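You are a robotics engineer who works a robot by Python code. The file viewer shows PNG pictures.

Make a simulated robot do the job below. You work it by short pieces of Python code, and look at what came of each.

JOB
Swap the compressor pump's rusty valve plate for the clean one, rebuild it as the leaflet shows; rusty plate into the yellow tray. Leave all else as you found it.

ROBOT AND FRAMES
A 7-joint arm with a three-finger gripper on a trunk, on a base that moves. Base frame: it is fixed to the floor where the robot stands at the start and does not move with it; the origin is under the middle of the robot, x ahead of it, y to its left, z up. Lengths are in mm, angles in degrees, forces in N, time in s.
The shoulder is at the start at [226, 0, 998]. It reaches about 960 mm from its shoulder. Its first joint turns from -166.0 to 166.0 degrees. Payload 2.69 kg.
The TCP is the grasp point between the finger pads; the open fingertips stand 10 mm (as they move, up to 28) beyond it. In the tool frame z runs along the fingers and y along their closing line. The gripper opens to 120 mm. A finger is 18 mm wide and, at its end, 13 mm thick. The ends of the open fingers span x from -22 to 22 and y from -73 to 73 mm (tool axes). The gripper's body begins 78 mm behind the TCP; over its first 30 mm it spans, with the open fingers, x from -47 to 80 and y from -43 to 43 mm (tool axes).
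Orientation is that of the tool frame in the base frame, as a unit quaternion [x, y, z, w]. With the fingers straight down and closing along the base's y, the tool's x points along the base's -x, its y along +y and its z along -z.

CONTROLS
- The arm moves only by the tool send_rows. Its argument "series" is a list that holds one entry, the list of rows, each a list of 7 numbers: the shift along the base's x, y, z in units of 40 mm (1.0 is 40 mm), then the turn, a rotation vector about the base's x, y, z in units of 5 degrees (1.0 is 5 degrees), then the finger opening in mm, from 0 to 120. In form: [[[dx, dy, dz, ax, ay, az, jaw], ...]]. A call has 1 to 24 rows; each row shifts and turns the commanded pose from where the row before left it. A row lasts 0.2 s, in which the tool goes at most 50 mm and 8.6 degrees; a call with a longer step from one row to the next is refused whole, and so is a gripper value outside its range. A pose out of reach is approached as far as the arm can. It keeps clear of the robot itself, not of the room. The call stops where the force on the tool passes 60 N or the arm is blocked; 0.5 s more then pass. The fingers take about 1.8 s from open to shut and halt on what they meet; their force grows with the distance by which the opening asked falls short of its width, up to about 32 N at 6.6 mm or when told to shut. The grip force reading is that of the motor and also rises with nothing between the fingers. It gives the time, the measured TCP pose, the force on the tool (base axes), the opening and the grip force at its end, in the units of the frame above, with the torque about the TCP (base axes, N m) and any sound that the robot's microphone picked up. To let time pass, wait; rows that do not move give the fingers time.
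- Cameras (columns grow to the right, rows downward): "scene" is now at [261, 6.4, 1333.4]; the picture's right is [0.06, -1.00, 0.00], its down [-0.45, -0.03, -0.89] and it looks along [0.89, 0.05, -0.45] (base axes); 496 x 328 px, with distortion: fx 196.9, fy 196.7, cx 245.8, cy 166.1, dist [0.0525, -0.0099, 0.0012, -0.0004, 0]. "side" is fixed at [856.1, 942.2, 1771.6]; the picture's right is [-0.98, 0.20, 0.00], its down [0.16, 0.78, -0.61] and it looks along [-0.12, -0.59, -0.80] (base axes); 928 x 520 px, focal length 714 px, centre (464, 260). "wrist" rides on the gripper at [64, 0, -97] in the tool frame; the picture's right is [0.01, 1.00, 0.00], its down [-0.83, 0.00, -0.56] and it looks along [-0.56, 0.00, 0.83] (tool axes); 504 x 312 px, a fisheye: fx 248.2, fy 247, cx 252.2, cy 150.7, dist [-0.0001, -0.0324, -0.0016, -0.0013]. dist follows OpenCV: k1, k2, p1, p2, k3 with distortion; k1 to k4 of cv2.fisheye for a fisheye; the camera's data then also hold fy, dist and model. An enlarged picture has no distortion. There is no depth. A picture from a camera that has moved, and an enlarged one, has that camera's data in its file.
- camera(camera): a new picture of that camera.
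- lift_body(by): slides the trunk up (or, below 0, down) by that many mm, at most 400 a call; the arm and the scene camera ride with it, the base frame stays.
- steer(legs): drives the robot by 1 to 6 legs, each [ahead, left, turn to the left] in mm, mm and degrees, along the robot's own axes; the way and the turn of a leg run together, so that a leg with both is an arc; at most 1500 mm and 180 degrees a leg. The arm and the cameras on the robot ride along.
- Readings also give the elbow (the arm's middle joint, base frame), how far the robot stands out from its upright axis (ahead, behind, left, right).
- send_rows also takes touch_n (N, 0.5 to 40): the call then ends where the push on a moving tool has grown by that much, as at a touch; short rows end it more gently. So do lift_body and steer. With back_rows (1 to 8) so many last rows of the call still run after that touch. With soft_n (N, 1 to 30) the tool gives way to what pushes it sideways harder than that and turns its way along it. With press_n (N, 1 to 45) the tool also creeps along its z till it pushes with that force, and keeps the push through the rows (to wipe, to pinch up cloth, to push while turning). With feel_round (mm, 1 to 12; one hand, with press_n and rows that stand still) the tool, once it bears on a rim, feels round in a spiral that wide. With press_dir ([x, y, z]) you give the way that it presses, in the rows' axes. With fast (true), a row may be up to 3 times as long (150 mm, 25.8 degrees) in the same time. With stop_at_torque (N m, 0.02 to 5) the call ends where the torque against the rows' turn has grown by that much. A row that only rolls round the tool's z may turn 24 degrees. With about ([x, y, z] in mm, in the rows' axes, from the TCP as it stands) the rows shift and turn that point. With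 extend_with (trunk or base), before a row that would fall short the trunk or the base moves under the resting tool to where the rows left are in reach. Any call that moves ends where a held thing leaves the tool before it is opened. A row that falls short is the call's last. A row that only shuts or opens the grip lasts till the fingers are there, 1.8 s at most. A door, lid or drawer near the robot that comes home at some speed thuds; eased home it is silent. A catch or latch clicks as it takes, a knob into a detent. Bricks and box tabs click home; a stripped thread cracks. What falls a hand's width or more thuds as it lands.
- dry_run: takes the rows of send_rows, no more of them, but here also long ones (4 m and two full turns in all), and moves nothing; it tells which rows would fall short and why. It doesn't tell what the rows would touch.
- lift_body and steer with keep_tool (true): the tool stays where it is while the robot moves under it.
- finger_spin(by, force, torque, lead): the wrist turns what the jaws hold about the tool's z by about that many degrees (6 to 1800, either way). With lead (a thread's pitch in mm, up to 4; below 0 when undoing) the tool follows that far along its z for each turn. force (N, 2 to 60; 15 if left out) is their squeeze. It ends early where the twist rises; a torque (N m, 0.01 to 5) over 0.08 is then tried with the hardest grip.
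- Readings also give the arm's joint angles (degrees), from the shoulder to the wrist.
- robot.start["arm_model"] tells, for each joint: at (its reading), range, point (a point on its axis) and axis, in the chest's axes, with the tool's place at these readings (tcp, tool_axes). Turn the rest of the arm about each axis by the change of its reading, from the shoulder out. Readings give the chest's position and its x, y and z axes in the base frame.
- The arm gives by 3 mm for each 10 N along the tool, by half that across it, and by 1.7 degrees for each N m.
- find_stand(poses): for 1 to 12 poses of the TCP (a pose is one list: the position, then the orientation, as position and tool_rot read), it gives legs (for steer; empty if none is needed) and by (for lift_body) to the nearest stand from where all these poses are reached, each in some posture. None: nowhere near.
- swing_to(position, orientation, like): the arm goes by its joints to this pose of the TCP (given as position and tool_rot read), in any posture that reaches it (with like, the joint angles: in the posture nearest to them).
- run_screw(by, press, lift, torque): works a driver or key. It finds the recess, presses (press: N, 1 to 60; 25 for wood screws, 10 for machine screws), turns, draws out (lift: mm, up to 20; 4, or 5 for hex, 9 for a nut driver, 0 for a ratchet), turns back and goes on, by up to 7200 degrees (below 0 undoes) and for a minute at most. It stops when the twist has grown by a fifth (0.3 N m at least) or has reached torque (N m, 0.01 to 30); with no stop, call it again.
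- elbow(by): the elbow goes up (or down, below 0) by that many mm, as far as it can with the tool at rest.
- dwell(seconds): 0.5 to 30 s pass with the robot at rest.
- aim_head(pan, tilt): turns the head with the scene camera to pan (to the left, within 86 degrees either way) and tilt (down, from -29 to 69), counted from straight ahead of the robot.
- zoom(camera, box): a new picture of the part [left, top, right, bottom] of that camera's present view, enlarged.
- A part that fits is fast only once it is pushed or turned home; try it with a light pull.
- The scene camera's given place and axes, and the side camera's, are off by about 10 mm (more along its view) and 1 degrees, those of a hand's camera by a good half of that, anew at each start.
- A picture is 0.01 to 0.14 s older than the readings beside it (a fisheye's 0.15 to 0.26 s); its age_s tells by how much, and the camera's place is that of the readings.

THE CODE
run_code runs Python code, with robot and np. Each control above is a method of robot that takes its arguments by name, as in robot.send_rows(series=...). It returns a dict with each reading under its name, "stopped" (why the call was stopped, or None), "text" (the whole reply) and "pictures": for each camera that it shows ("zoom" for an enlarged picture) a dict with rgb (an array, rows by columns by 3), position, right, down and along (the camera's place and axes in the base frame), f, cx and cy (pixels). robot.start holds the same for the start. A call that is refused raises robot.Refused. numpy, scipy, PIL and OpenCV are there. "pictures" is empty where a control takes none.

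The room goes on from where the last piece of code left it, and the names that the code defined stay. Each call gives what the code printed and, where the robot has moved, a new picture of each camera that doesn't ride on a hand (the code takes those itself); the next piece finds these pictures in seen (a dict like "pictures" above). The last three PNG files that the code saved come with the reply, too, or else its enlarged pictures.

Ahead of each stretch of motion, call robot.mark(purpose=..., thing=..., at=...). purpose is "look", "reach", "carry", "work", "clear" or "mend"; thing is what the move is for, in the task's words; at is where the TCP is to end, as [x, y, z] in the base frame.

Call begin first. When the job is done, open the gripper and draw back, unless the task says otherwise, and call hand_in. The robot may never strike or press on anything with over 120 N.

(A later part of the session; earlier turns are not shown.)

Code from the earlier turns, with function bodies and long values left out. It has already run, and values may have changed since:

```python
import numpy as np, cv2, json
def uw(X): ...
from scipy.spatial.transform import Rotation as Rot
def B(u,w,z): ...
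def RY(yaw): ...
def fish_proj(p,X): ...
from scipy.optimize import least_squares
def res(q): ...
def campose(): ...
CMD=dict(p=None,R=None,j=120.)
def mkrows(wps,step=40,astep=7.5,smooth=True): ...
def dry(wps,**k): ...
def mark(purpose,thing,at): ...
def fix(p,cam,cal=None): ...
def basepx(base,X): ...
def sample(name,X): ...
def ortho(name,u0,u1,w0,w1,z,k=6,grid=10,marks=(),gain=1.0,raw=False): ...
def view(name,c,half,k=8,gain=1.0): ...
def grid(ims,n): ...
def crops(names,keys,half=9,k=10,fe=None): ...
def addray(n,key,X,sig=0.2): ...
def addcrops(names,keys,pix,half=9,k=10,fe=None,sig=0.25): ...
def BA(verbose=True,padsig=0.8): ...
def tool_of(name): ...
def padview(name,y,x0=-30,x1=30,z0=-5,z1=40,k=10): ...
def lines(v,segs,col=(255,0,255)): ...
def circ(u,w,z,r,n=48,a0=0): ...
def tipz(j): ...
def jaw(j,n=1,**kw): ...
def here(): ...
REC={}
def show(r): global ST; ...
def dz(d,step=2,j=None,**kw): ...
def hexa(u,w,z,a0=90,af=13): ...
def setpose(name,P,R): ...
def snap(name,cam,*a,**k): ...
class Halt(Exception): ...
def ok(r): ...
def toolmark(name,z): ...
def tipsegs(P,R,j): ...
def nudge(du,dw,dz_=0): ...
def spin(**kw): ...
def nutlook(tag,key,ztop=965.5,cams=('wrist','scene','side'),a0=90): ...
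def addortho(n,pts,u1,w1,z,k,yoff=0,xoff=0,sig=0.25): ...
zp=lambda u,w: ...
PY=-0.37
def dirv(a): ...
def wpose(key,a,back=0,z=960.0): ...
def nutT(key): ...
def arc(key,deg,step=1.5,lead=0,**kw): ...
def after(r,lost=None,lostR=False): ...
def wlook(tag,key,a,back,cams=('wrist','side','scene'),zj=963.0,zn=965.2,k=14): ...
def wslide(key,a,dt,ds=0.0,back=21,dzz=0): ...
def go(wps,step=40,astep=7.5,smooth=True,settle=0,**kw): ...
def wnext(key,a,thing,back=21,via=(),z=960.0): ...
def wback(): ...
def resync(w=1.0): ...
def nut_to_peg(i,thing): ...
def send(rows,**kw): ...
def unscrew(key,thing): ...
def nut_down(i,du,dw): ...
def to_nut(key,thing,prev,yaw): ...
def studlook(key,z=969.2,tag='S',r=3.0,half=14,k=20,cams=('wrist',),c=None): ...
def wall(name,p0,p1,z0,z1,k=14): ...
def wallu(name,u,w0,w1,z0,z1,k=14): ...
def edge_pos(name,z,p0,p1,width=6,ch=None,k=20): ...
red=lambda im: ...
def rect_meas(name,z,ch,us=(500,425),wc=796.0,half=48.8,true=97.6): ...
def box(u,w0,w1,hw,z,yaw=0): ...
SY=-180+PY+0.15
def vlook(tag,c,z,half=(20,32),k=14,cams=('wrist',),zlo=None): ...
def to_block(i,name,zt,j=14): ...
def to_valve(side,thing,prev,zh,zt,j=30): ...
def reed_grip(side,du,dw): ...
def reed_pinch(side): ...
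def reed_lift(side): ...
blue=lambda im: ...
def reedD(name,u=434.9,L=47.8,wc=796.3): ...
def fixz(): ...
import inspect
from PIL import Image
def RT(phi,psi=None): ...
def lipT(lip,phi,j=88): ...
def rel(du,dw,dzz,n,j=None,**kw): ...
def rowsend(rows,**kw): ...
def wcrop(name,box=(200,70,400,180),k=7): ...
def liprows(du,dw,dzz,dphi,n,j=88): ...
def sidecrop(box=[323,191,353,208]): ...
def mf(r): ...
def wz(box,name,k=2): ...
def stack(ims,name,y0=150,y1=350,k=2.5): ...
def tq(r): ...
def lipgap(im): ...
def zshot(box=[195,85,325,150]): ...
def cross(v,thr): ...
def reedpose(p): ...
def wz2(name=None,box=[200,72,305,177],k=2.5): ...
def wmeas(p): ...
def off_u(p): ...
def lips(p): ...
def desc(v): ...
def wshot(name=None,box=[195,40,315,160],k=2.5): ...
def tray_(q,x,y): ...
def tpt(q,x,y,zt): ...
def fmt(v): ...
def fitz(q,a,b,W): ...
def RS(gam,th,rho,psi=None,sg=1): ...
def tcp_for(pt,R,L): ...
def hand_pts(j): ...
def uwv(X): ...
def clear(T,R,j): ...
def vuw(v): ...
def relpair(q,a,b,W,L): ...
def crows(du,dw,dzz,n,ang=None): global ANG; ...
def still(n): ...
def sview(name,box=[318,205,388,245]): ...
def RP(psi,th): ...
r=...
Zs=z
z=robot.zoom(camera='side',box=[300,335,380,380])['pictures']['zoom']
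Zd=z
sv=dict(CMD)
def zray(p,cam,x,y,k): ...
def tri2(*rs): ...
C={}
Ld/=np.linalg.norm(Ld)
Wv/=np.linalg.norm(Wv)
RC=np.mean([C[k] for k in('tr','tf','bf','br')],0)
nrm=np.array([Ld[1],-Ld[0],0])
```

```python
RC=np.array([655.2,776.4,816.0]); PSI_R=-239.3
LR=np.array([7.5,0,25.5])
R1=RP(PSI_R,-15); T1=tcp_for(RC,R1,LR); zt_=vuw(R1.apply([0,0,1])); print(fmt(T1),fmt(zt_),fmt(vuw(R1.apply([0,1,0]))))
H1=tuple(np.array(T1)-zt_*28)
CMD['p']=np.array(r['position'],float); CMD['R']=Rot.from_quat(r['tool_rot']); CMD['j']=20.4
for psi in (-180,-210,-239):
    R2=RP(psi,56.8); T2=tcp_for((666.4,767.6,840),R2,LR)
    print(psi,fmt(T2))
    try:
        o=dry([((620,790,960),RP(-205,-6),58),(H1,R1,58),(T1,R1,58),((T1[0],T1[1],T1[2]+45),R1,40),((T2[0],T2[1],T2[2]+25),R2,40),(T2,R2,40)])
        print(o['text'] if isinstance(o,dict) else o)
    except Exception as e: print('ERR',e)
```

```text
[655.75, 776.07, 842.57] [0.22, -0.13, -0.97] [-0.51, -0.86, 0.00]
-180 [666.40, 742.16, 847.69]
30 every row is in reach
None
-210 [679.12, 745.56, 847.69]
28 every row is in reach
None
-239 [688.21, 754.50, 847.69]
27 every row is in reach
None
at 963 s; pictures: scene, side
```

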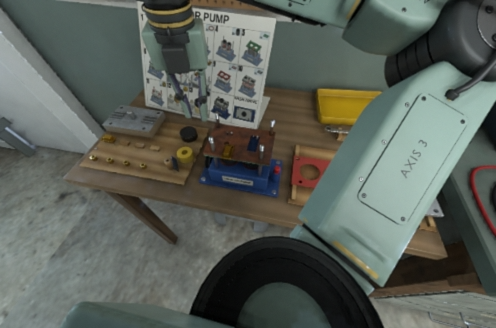

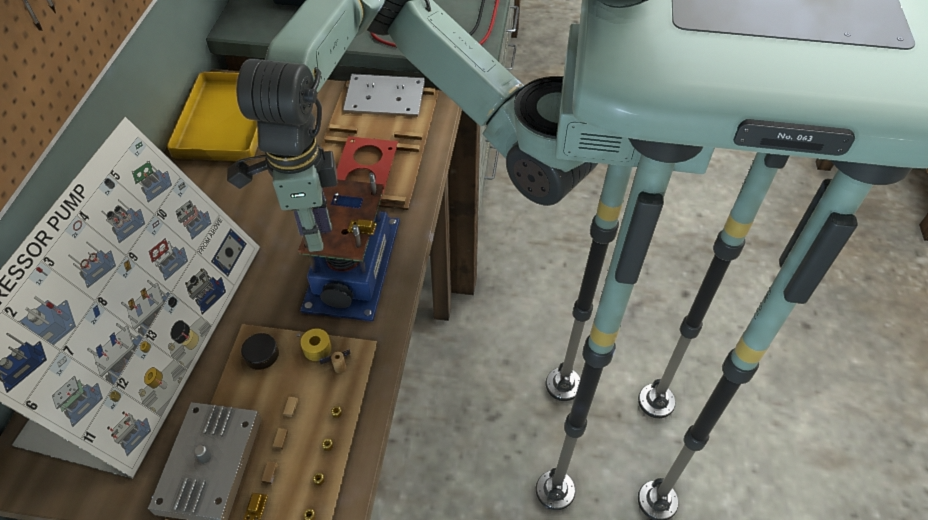

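```python
LR=np.array([6.5,0,23.5]); R1=RP(PSI_R,-5); T1=tcp_for(RC,R1,LR); zt_=vuw(R1.apply([0,0,1])); H1=tuple(np.array(T1)-zt_*32); print(fmt(T1),fmt(H1))
R2=RP(-180,66.8); T2=tcp_for((666.4,767.6,840),R2,LR)
dry([((640,785,990),RP(-215,-3),58),(H1,R1,58),(T1,R1,58),((T1[0],T1[1],T1[2]+45),R1,40),((T2[0],T2[1],T2[2]+25),R2,40),(T2,R2,40)])
mark('mend','left reed (fallen, leaning on the tube)',T1)
r=go([((635,785,990),RP(-205,-2),50),((H1[0],H1[1],925),R1,58),(H1,R1,58,14)],step=35,astep=8,settle=2)
q=wshot('a.png',box=[180,45,325,190],k=2.2)
```

```text
[659.01, 774.14, 839.98] [656.61, 775.56, 871.86]
30 every row is in reach
t966.9 read [656.0, 775.9, 872.9] F [-0.2, -0.3, -0.2] T [-0.01, 0.0, -0.02] g 58.6 0.0 J [20, 109, -83, 119, -68, 82, 159]
    mean force: [0.04, 0.15, 0.22]
    est [655.72, 775.62, 872.74] rot [-2.97, 5.23, 120.52] resid [-1.2, 0.1, 1.2] [-0.02, -0.06, -0.16]
at 967 s; pictures: scene, side, a.png
```

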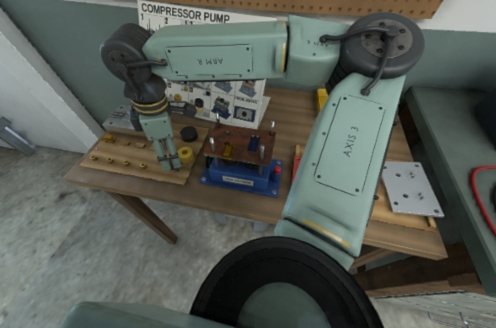

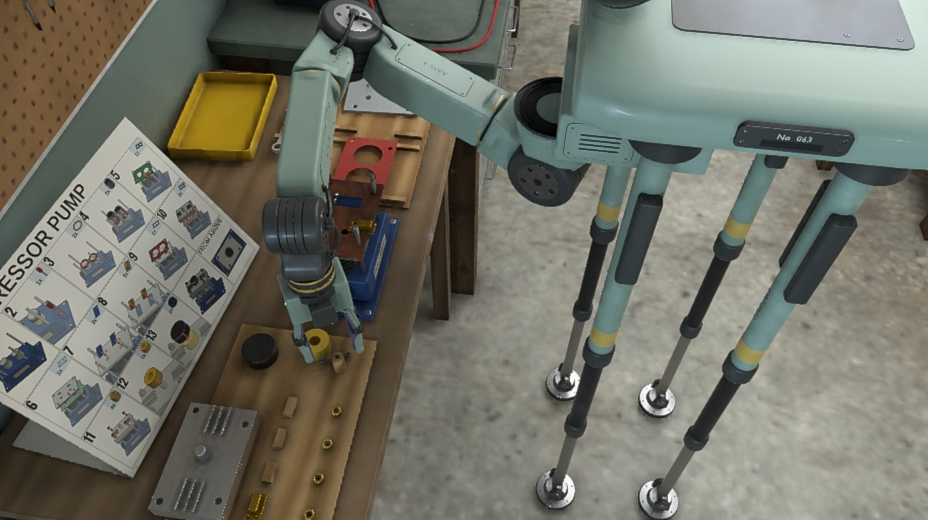

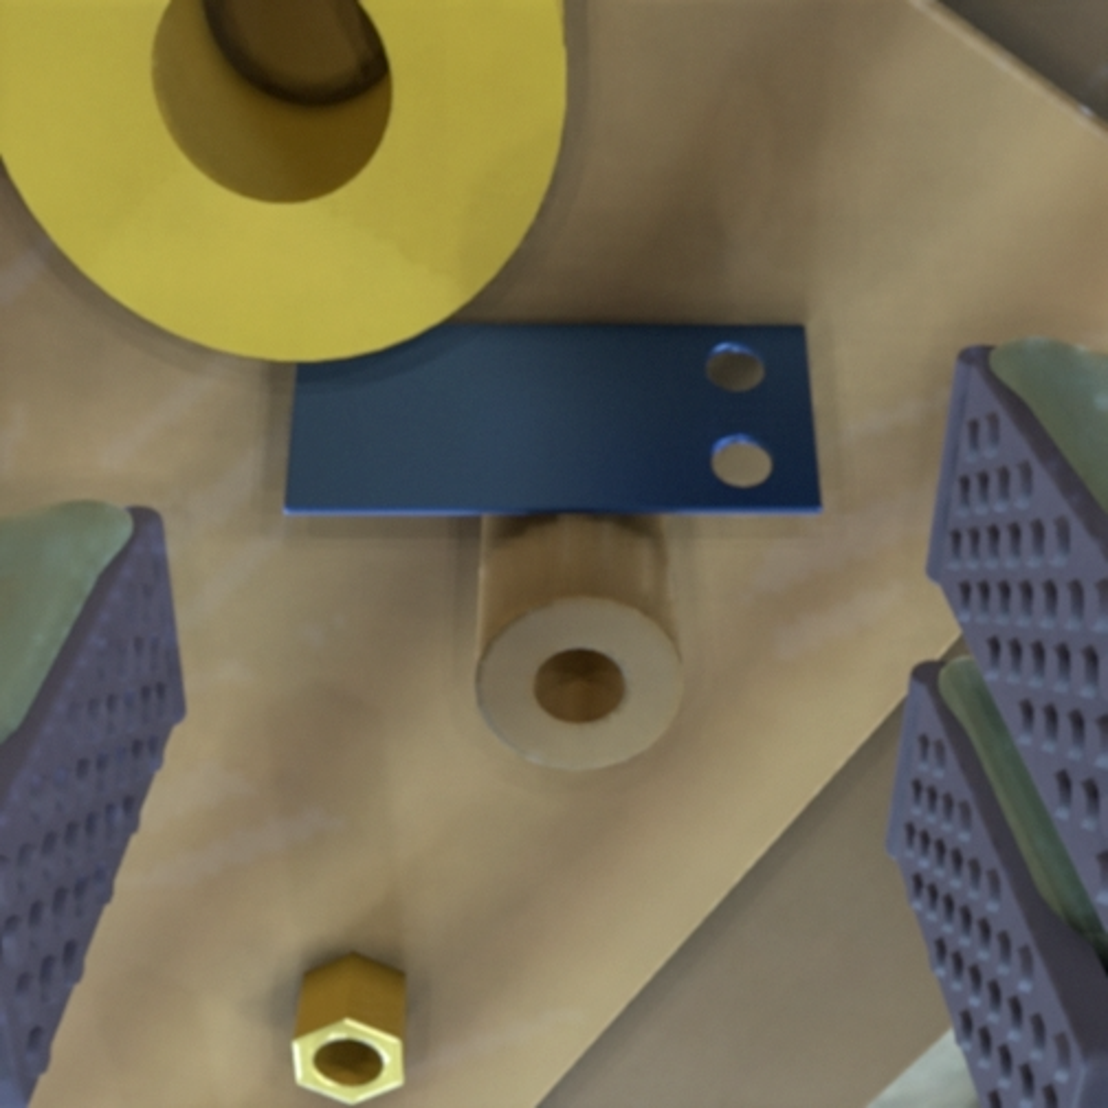

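```python
zt=fitz(q,(284,513),(822,513),47.9); A_=tpt(q,284,513,zt); B_=tpt(q,822,513,zt); print(fmt(A_),fmt(B_))
o,d=tray_(q,804,325); ts=np.linspace(120,220,2001); X=o+ts[:,None]*d; e=np.abs(np.linalg.norm(X-B_,axis=1)-22); X=X[ts>np.linalg.norm(B_-o)]; e=e[ts>np.linalg.norm(B_-o)]; Cb=X[e.argmin()]; print(fmt(Cb))
ctr=(A_+B_)/2+(Cb-B_)/2; ang=np.degrees(np.arctan2(Cb[2]-B_[2],Cb[0]-B_[0])); print('centre',fmt(ctr),'angle',ang)
print('filter edge',fmt(tpt(q,290,361,zt-1.5)),'tube',fmt(tpt(q,580,684,zt-12)))
mv=q['tR'].apply(ctr-LR); print(fmt(vuw(mv)))
```

```text
[-1.15, -23.26, 48.20] [-0.98, 24.64, 48.20]
[9.65, 24.61, 67.46]
centre [4.25, 0.68, 57.83] angle 61.084878172644814
filter edge [13.22, -21.44, 46.70] tube [-11.69, 2.96, 36.20]
[4.06, -3.22, -34.02]
at 967 s; pictures: none, as the robot has not moved
```

```python
m=vuw(mv)
r=rowsend(rel(m[0]*0.75,m[1]*0.75,m[2]*0.5,2,j=58)+rel(m[0]*0.2,m[1]*0.2,m[2]*0.35,2,j=57)+rel(m[0]*0.05,m[1]*0.05,m[2]*0.15,2,j=55)+rel(0,0,0,1,j=55))
print(r['wrist_force'])
if np.linalg.norm(r['wrist_force'])<3:
    r=rowsend(rel(0,0,0,1,j=40))
    mark('mend','left reed (lay it on the tube)',T2)
    r=rowsend(rel(-1.5,1,10,2,j=40)+rel(0,0,0,2,j=40))
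q=wshot('a.png',box=[180,45,325,190],k=2.2)
```

```text
t 968.4 [660.2 773.  837.5] F(u,w,z) [-0.  -0.4  0. ] T [0.03, 0.01, 0.01] g 54.3 0.0 None
[-0.4, 0.1, 0.0]
t 969.6 [660.2 773.  837.6] F(u,w,z) [ 0.2 -0.1  0.1] T [0.01, 0.0, 0.01] g 48.0 31.2 None
t 970.5 [658.7 772.1 848.8] F(u,w,z) [ 0.1 -0.1 -0.5] T [-0.02, -0.01, 0.02] g 48.0 31.3 None
at 971 s; pictures: scene, side, a.png
```

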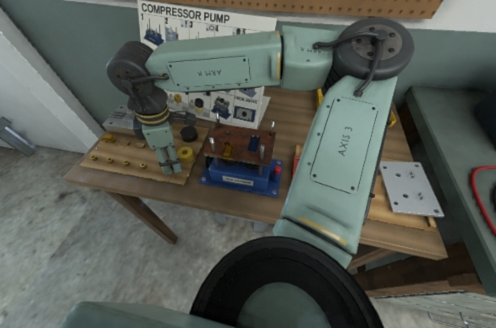

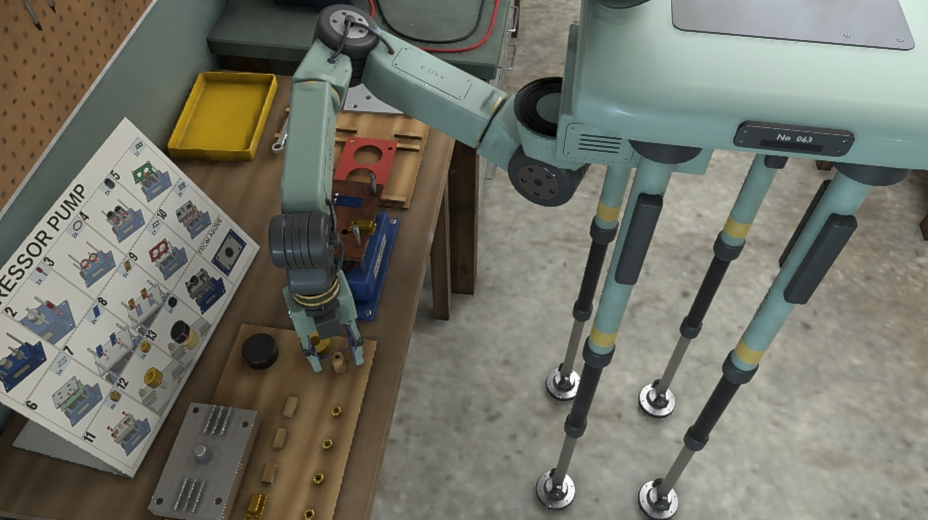

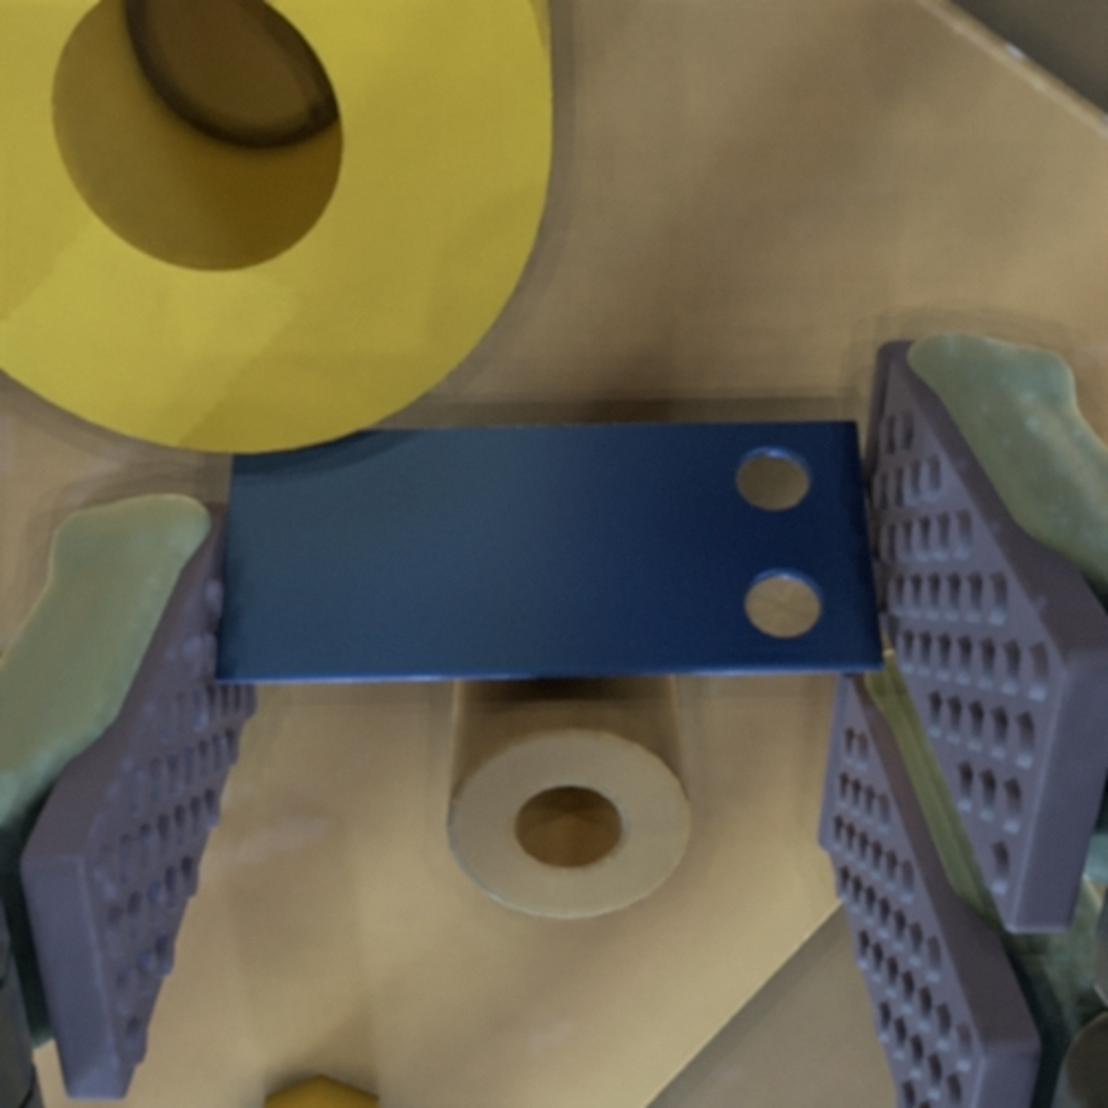

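```python
def tproj(q,X):
    v=np.atleast_2d(X)-q['position']; z=v@q['along']
    return np.c_[(q['cx']+q['f']*(v@q['right'])/z)*q['k']-0.5,(q['cy']+q['f']*(v@q['down'])/z)*q['k']-0.5]
def fitpose(q,model,px,R0_,t0):
    model=np.array(model,float); px=np.array(px,float)
    f=lambda x:(tproj(q,(R0_*Rot.from_rotvec(x[:3])).apply(model)+x[3:])-px).ravel()
    s=least_squares(f,np.r_[0,0,0,t0]); return R0_*Rot.from_rotvec(s.x[:3]),s.x[3:],np.abs(s.fun).max()
# reed frame: x across its width, y along it to the hole end, z into its face
Rr,tr_,e=fitpose(q,[(-11,-24,0),(-11,24,0),(11,24,0),(5.5,17,0),(-5.5,17,0)],[(216,681),(883,667),(857,422),(772,480),(783,603)],Rot.from_rotvec([0,-np.radians(61),0]),[6.5,0,22])
print(fmt(np.degrees(Rr.as_rotvec())),fmt(tr_),e)
R2=RY(-180)*Rr.inv(); T2=tcp_for((666.4,767.6,840),R2,tr_); print(fmt(T2),fmt(vuw(R2.apply([0,0,1]))))
low=uwv(B(*T2)+R2.apply(hand_pts(56))); print('lowest',fmt(low[low[:,2].argmin()]))
CMD['R']=q['tR']; CMD['j']=40
from scipy.spatial.transform import Slerp
sl=Slerp([0,1],Rot.concatenate([q['tR'],R2]))
wps=[(tcp_for((652,778,858),q['tR'],tr_),q['tR'],40)]+[(tcp_for(pt,sl(s),tr_),sl(s),40) for s,pt in((0.3,(657,774,872)),(0.65,(663,770,872)),(1,(666.4,767.6,862)))]+[(tcp_for((666.4,767.6,847),R2,tr_),R2,40,6)]
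r=go(wps,step=15,astep=7,settle=2)
q=wshot('a.png',box=[180,45,325,190],k=2.2)
z=robot.zoom(camera='side',box=[300,330,380,375])['pictures']['zoom']; Zd=z; Image.fromarray(z['rgb']).resize((1392,780),Image.BICUBIC).save('b.png')
```

```text
[-1.56, -60.00, -1.34] [7.18, -0.06, 23.82] 1.651222306049931
[666.30, 743.38, 845.69] [0.01, 0.87, -0.50]
lowest [625.90, 758.19, 809.40]
t975.4 read [666.1, 745.7, 851.5] F [0.4, -0.8, 0.0] T [-0.01, -0.03, 0.01] g 48.0 31.6 J [-14, 117, -105, 141, -114, 113, 152]
    mean force: [0.16, 0.06, 0.2]
    est [665.93, 744.71, 852.18] rot [-2.52, -89.22, 154.67] resid [-0.6, 2.1, -0.8] [0.11, 0.41, -0.13]
at 975 s; pictures: scene, side, a.png, b.png
```

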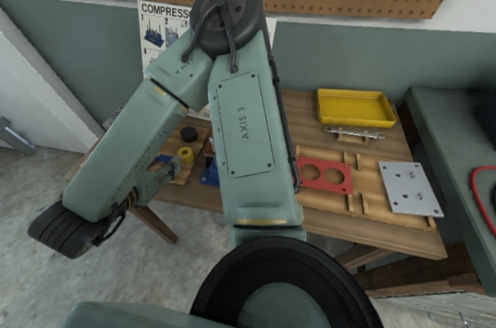

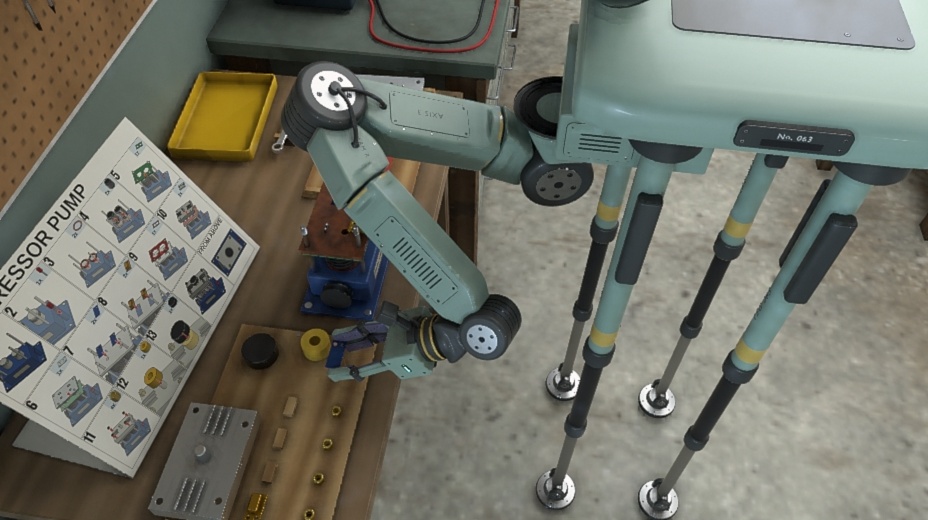

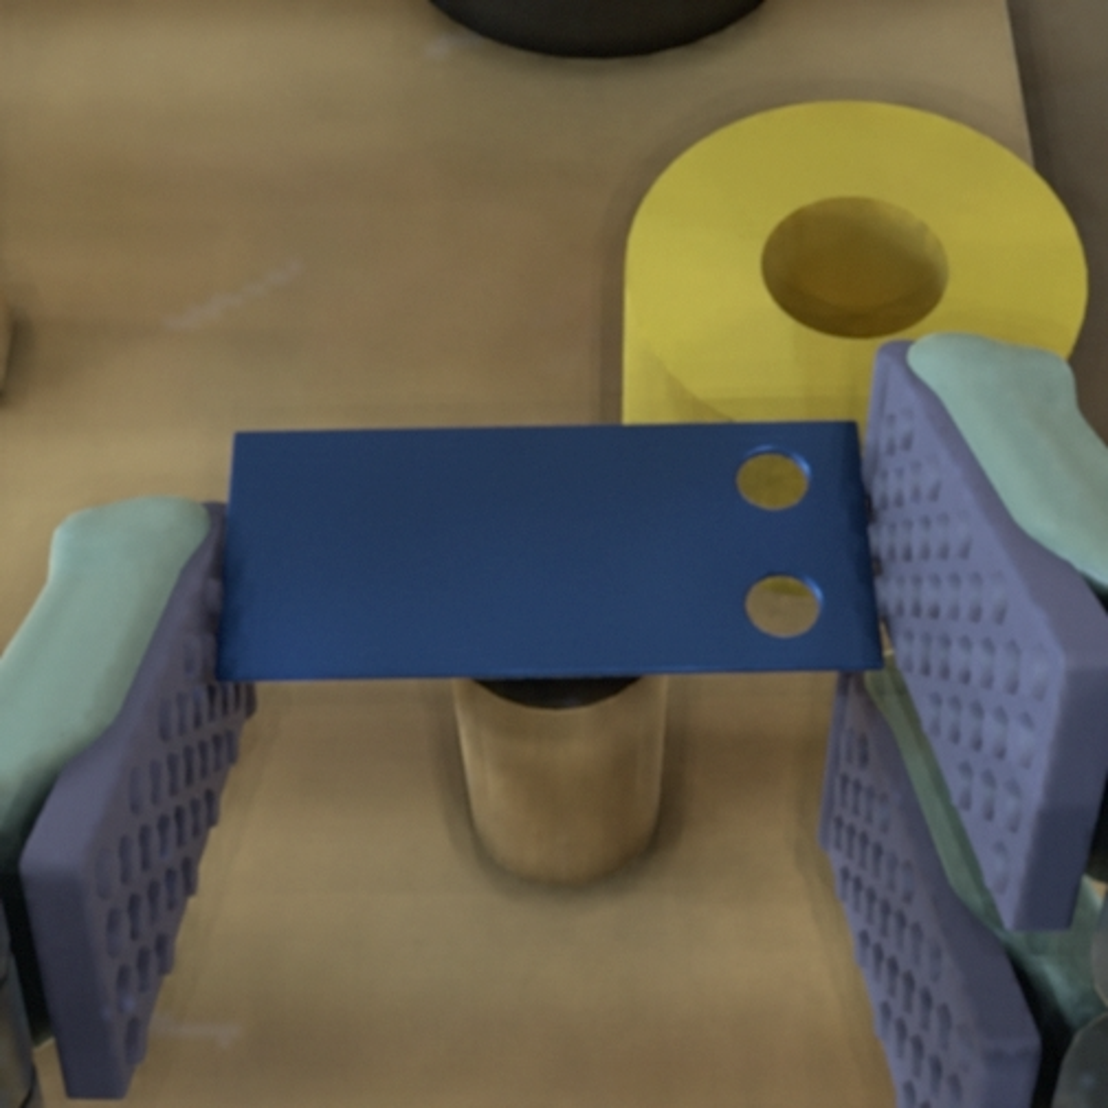

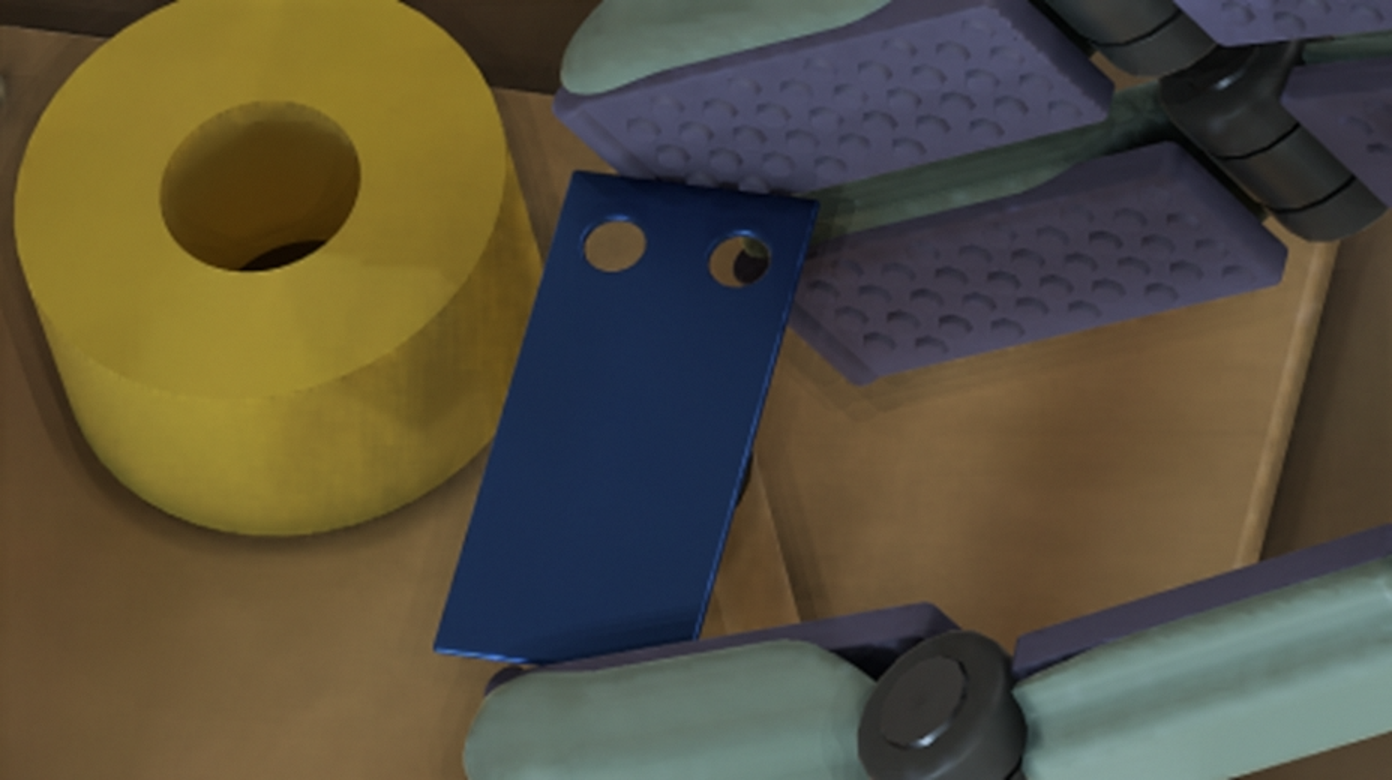

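```python
p=robot.camera(camera='wrist')['pictures']['wrist']; Image.fromarray(p['rgb']).resize((1008,624),Image.BICUBIC).save('a.png')
p=robot.camera(camera='side')['pictures']['side']; Image.fromarray(p['rgb']).save('b.png')
z=robot.zoom(camera='scene',box=[60,60,300,260])['pictures']['zoom']; Image.fromarray(z['rgb']).save('c.png')
```

```text
at 975 s; pictures: a.png, b.png, c.png
```

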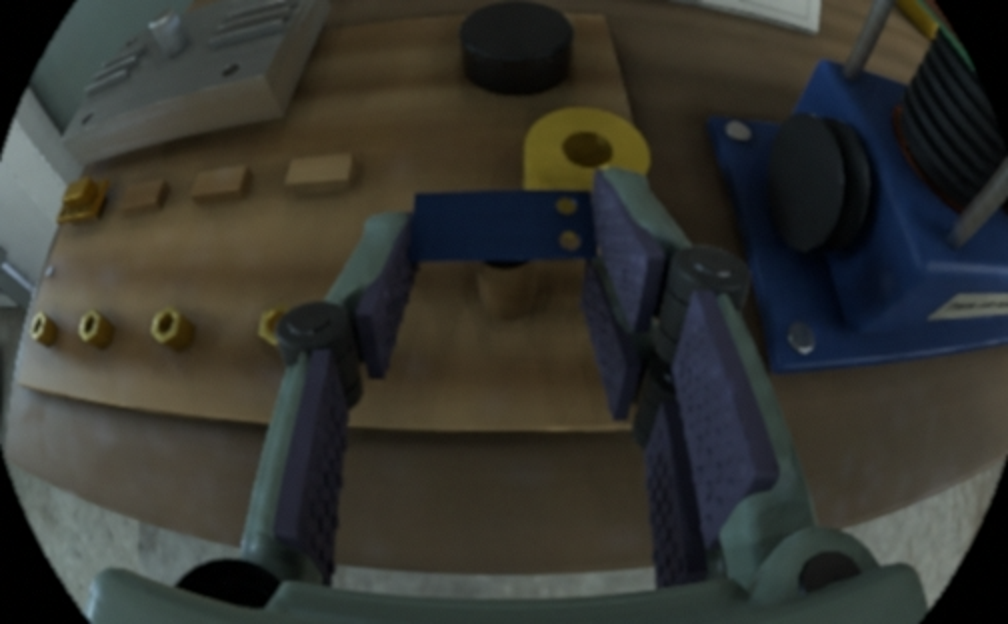

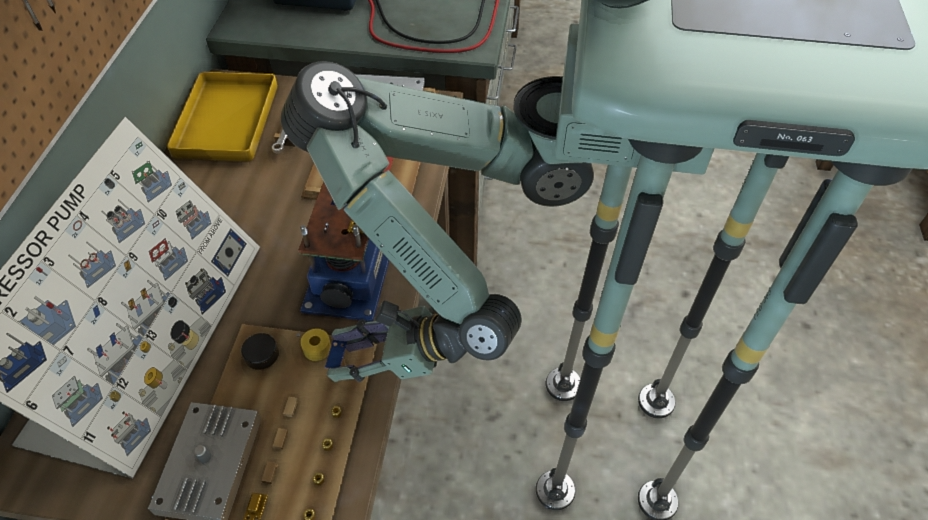

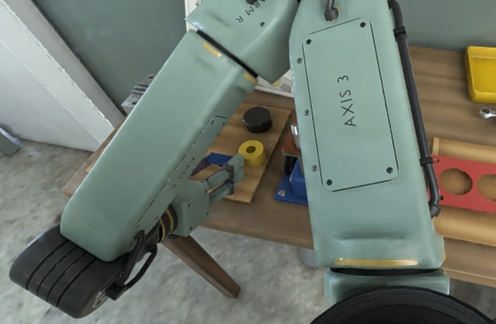

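```python
mark('carry','left reed',(666.1,744.2,845))
r=rowsend(rel(0,-1.5,-3,2)+rel(0,0,-6,6),touch_n=2.5)
r=rowsend([[0,0,0,0,0,0,40]]*3); print(mf(r))
q=wshot('a.png',[180,60,330,180],2)
sview('b.png',[300,320,390,385])
```

```text
t 977.9 [666.8 743.6 844.1] F(u,w,z) [0.3 0.5 0.4] T [0.04, -0.01, 0.03] g 48.0 31.5 stopped in row 8: the force on the tool changed by as much as was asked; the commanded pose now lies on the row's line, as far along as the tool got
t 978.5 [666.7 743.6 844.1] F(u,w,z) [1.  0.1 0.3] T [0.02, 0.05, -0.04] g 48.0 31.5 None
[0.1 0.  0.2]
at 979 s; pictures: scene, side, a.png, b.png
```

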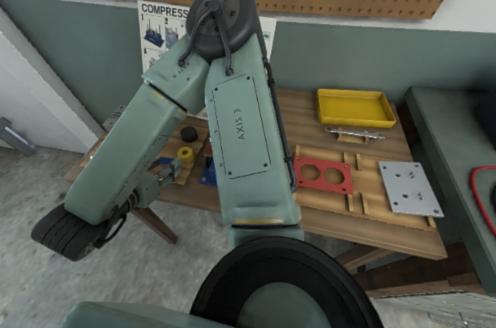

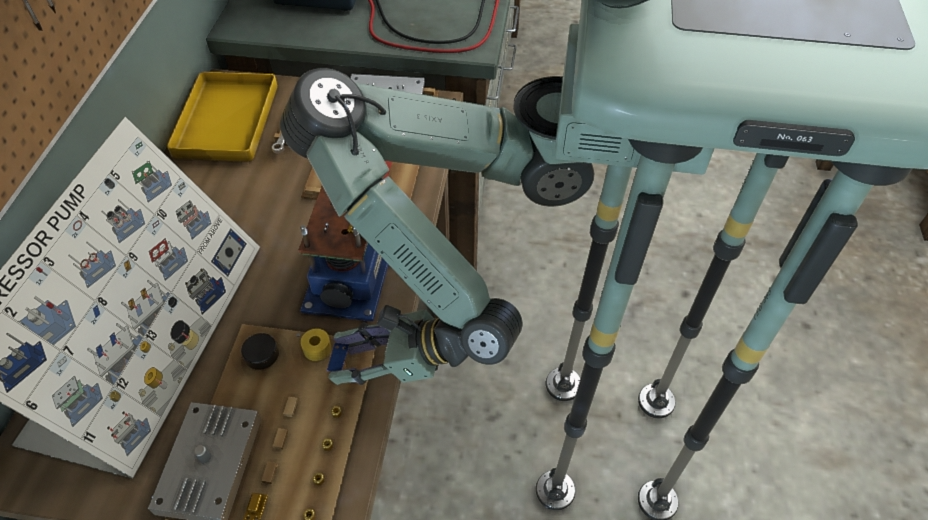

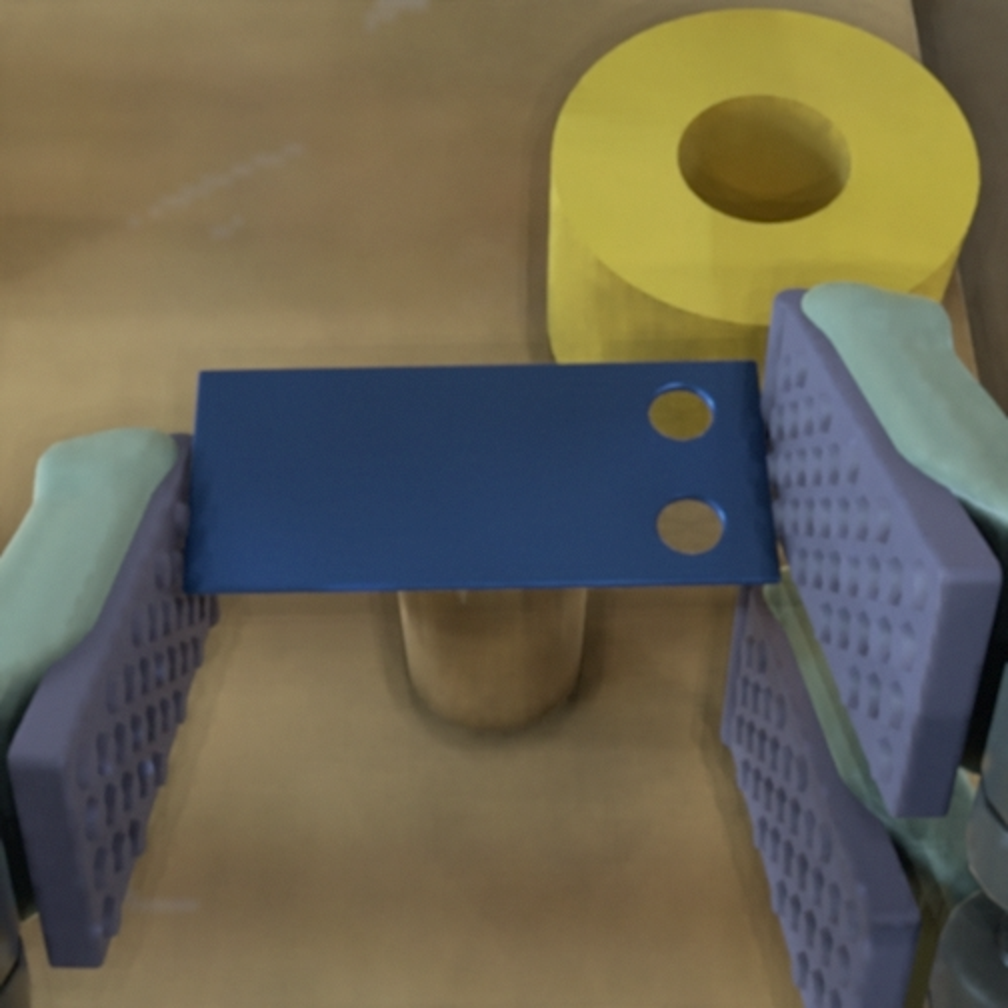

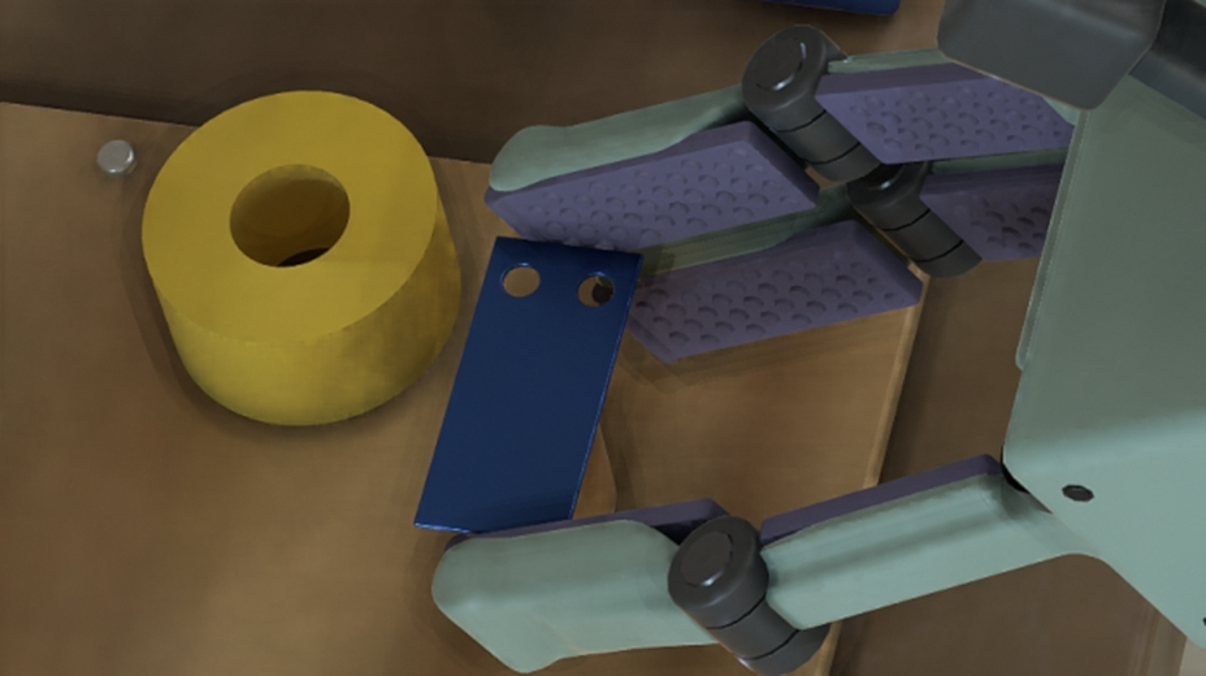

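```python
mark('clear','left reed',(666.7,743.6,844.1))
r=rowsend([[0,0,0,0,0,0,58]]+[[0,0,0,0,0,0,58]]*3)
q=wshot('a.png',[180,60,330,180],2)
sview('b.png',[300,320,390,385])
print(r['joints'] if 'joints' in r else r.keys())
```

```text
t 979.7 [666.7 743.6 844.1] F(u,w,z) [0.9 0.4 0.9] T [-0.02, 0.01, 0.0] g 57.9 0.1 None
dict_keys(['stopped', 'text', 'time_s', 'position', 'tool_rot', 'wrist_force', 'mean force', 'torque', 'grip_width', 'grip_force', 'joint angles', 'elbow', "joints allow a turn about the tool's z of", 'trunk travel left (down, up)', 'robot x, y, heading', 'stands out', 'chest position', 'chest axes', 'head pan, tilt', 'pictures'])
at 980 s; pictures: scene, side, a.png, b.png
```

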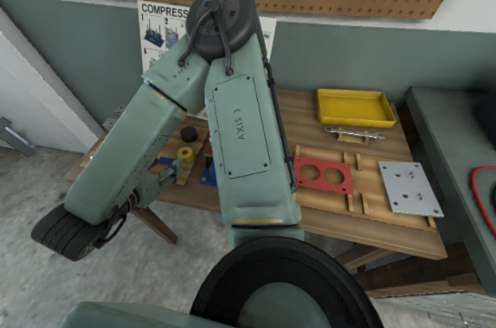

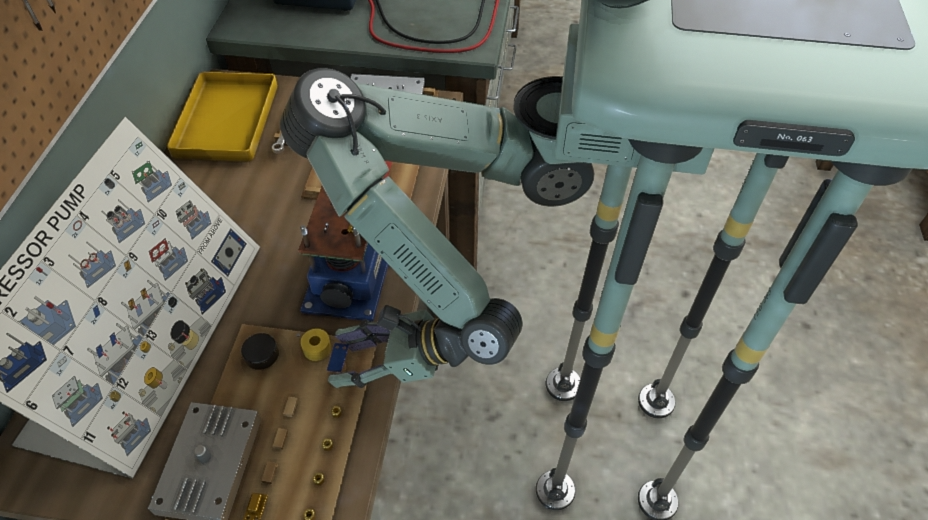

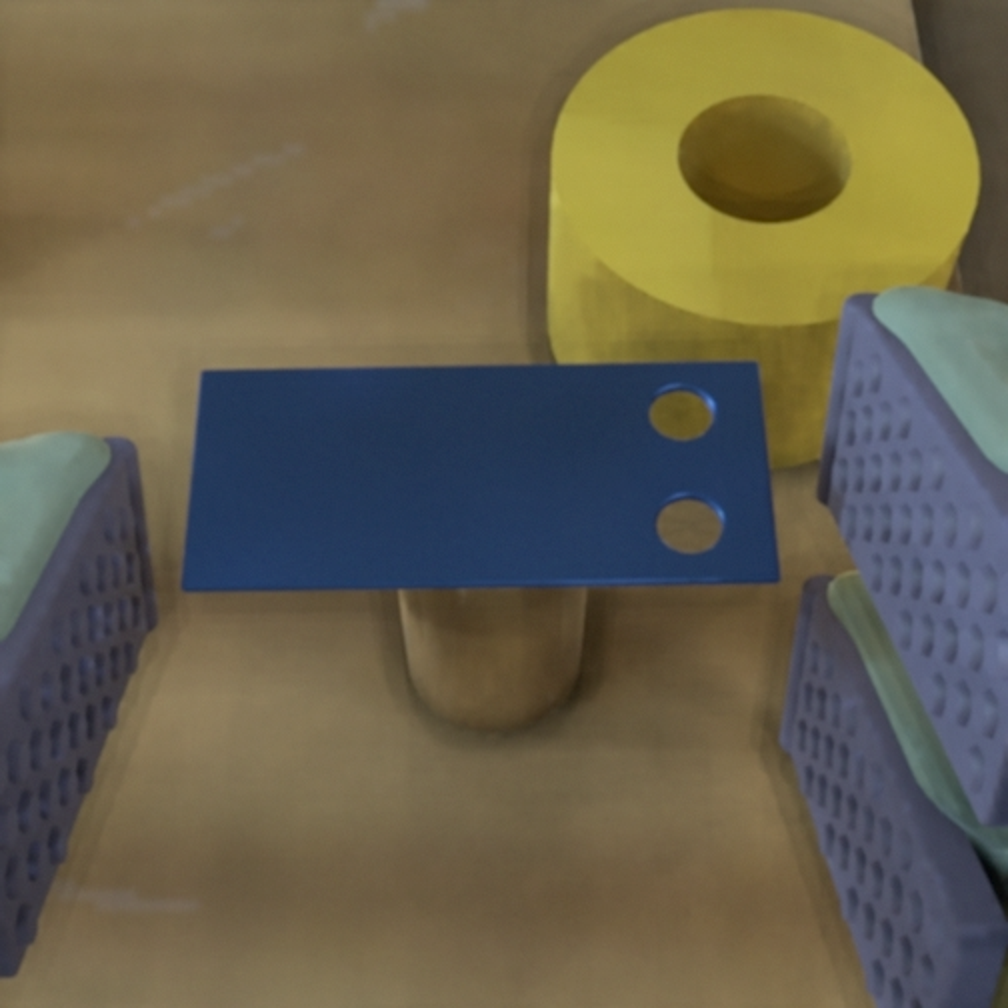

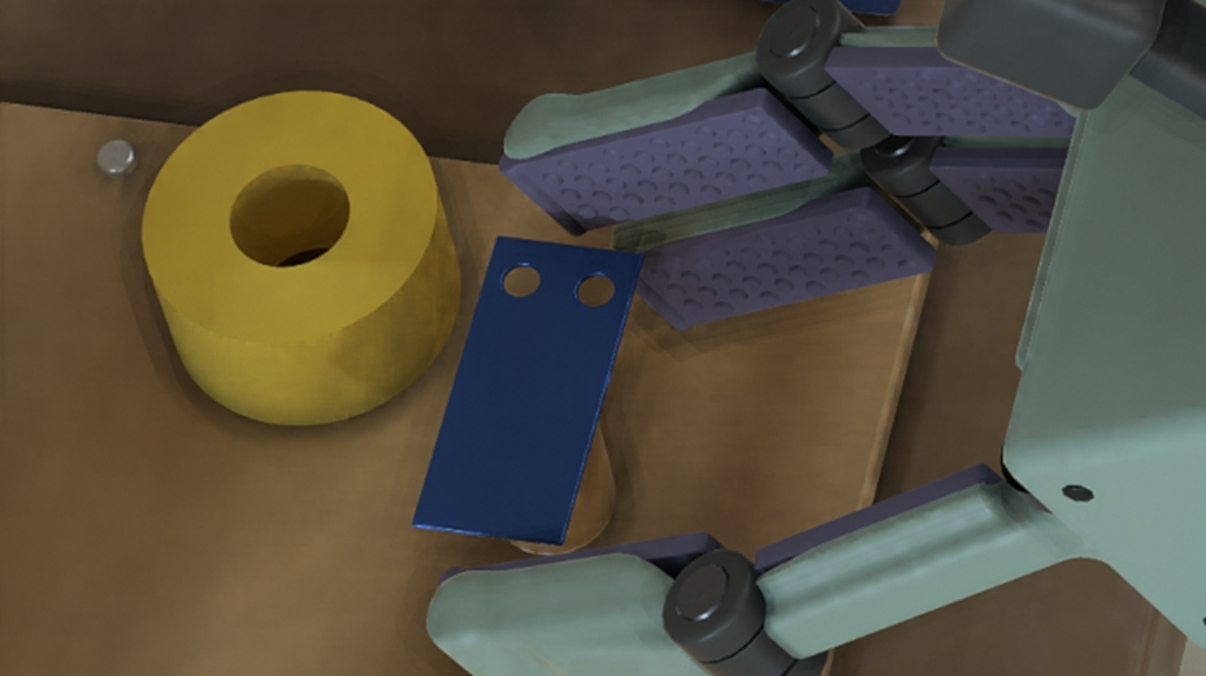

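```python
X=uw(q['tp']+q['tR'].apply(tr_)); print('reed L centre',X, 'axis',vuw(q['tR'].apply([0,1,0])))
REC['reedL']=X
Rn=CMD['R']; print(vuw(Rn.apply([0,0,1])), vuw(Rn.apply([1,0,0])))
tl=(RY(-180).inv()*Rn).as_rotvec(degrees=True); print(tl)
def RTl(psi,f): return RY(psi)*Rot.from_rotvec(tl*f,degrees=True)
wps=[((666.7,718,880),Rn,58,25),((655,715,950),RTl(-165,0.55),58),((590,730,1015),RTl(-100,0.1),26),((486,744.5,1012),RY(PY),26)]
print(dry(wps))
for j in (25,26,28):
  for rho in (0,-2,-3,2,3):
    R=RS(0,0,rho,psi=PY,sg=-1)
    T=tcp_for((486.5,744.5,925.3),R,np.array([0,0,30.6]))
    print(j,rho,np.round(T,1),clear(T,R,j))
```

```text
reed L centre [666.  767.8 839.1] axis [-1. -0. -0.]
[ 0.   0.9 -0.5] [-0.   0.5  0.9]
[ 1.7 59.9  1.5]
33 every row is in reach
None
25 0 [486.5 744.5 955.9] (1.3, 0.1)
25 -2 [487.6 744.5 955.9] (-0.2, -0.8)
25 -3 [488.1 744.5 955.9] (-0.9, -1.3)
25 2 [485.4 744.5 955.9] (3.0, -0.8)
25 3 [484.9 744.5 955.9] (3.7, -1.3)
26 0 [486.5 744.5 955.9] (0.8, 0.1)
26 -2 [487.6 744.5 955.9] (-0.7, -0.8)
26 -3 [488.1 744.5 955.9] (-1.4, -1.3)
26 2 [485.4 744.5 955.9] (2.5, -0.8)
26 3 [484.9 744.5 955.9] (3.2, -1.3)
28 0 [486.5 744.5 955.9] (-0.2, 0.1)
28 -2 [487.6 744.5 955.9] (-1.7, -0.9)
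28 -3 [488.1 744.5 955.9] (-2.4, -1.3)
28 2 [485.4 744.5 955.9] (1.6, -0.9)
28 3 [484.9 744.5 955.9] (2.2, -1.3)
at 980 s; pictures: scene, side
```

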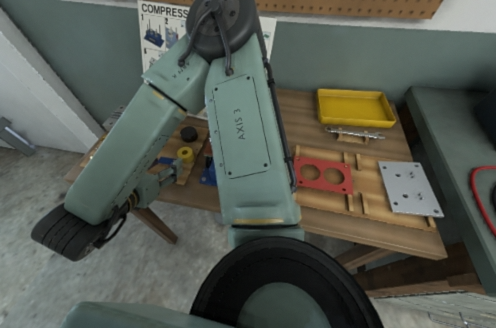

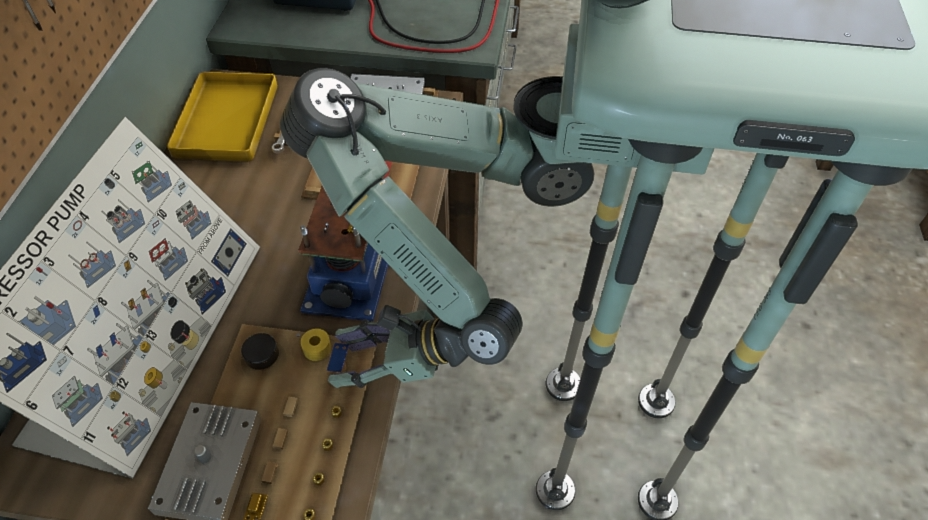

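```python
mark('reach','brass stop',(486,744.5,1005))
wps=[((666.7,718,880),Rn,58,20),((655,715,950),RTl(-165,0.55),58),((590,730,1015),RTl(-100,0.1),26),((486,744.5,1008),RY(PY),26)]
r=go(wps,astep=8,settle=2)
q=wshot('a.png',[180,30,330,180],2)
sview('b.png',[290,200,390,275])
print(uw(q['tp']))
```

```text
t985.0 read [533.5, 737.6, 1009.3] F [0.3, -0.1, 0.1] T [-0.0, -0.04, 0.01] g 26.2 0.0 J [36, 107, -54, 124, -53, 104, -34]
    est [533.57, 737.73, 1010.37] rot [2.32, 2.19, -46.4] resid [-0.6, -0.1, -1.2] [-0.01, 0.04, 0.02]
t986.9 read [486.9, 744.8, 1008.5] F [-0.0, -0.3, 0.0] T [0.01, 0.01, -0.03] g 26.2 0.0 J [45, 108, -53, 128, -52, 105, -86]
    mean force: [-0.09, 0.07, -0.06]
    est [485.91, 744.48, 1007.99] rot [-0.02, 0.01, -0.33] resid [0.6, 0.1, 1.6] [-0.1, -0.03, 0.06]
[ 485.5  744.3 1009. ]
at 987 s; pictures: scene, side, a.png, b.png
```

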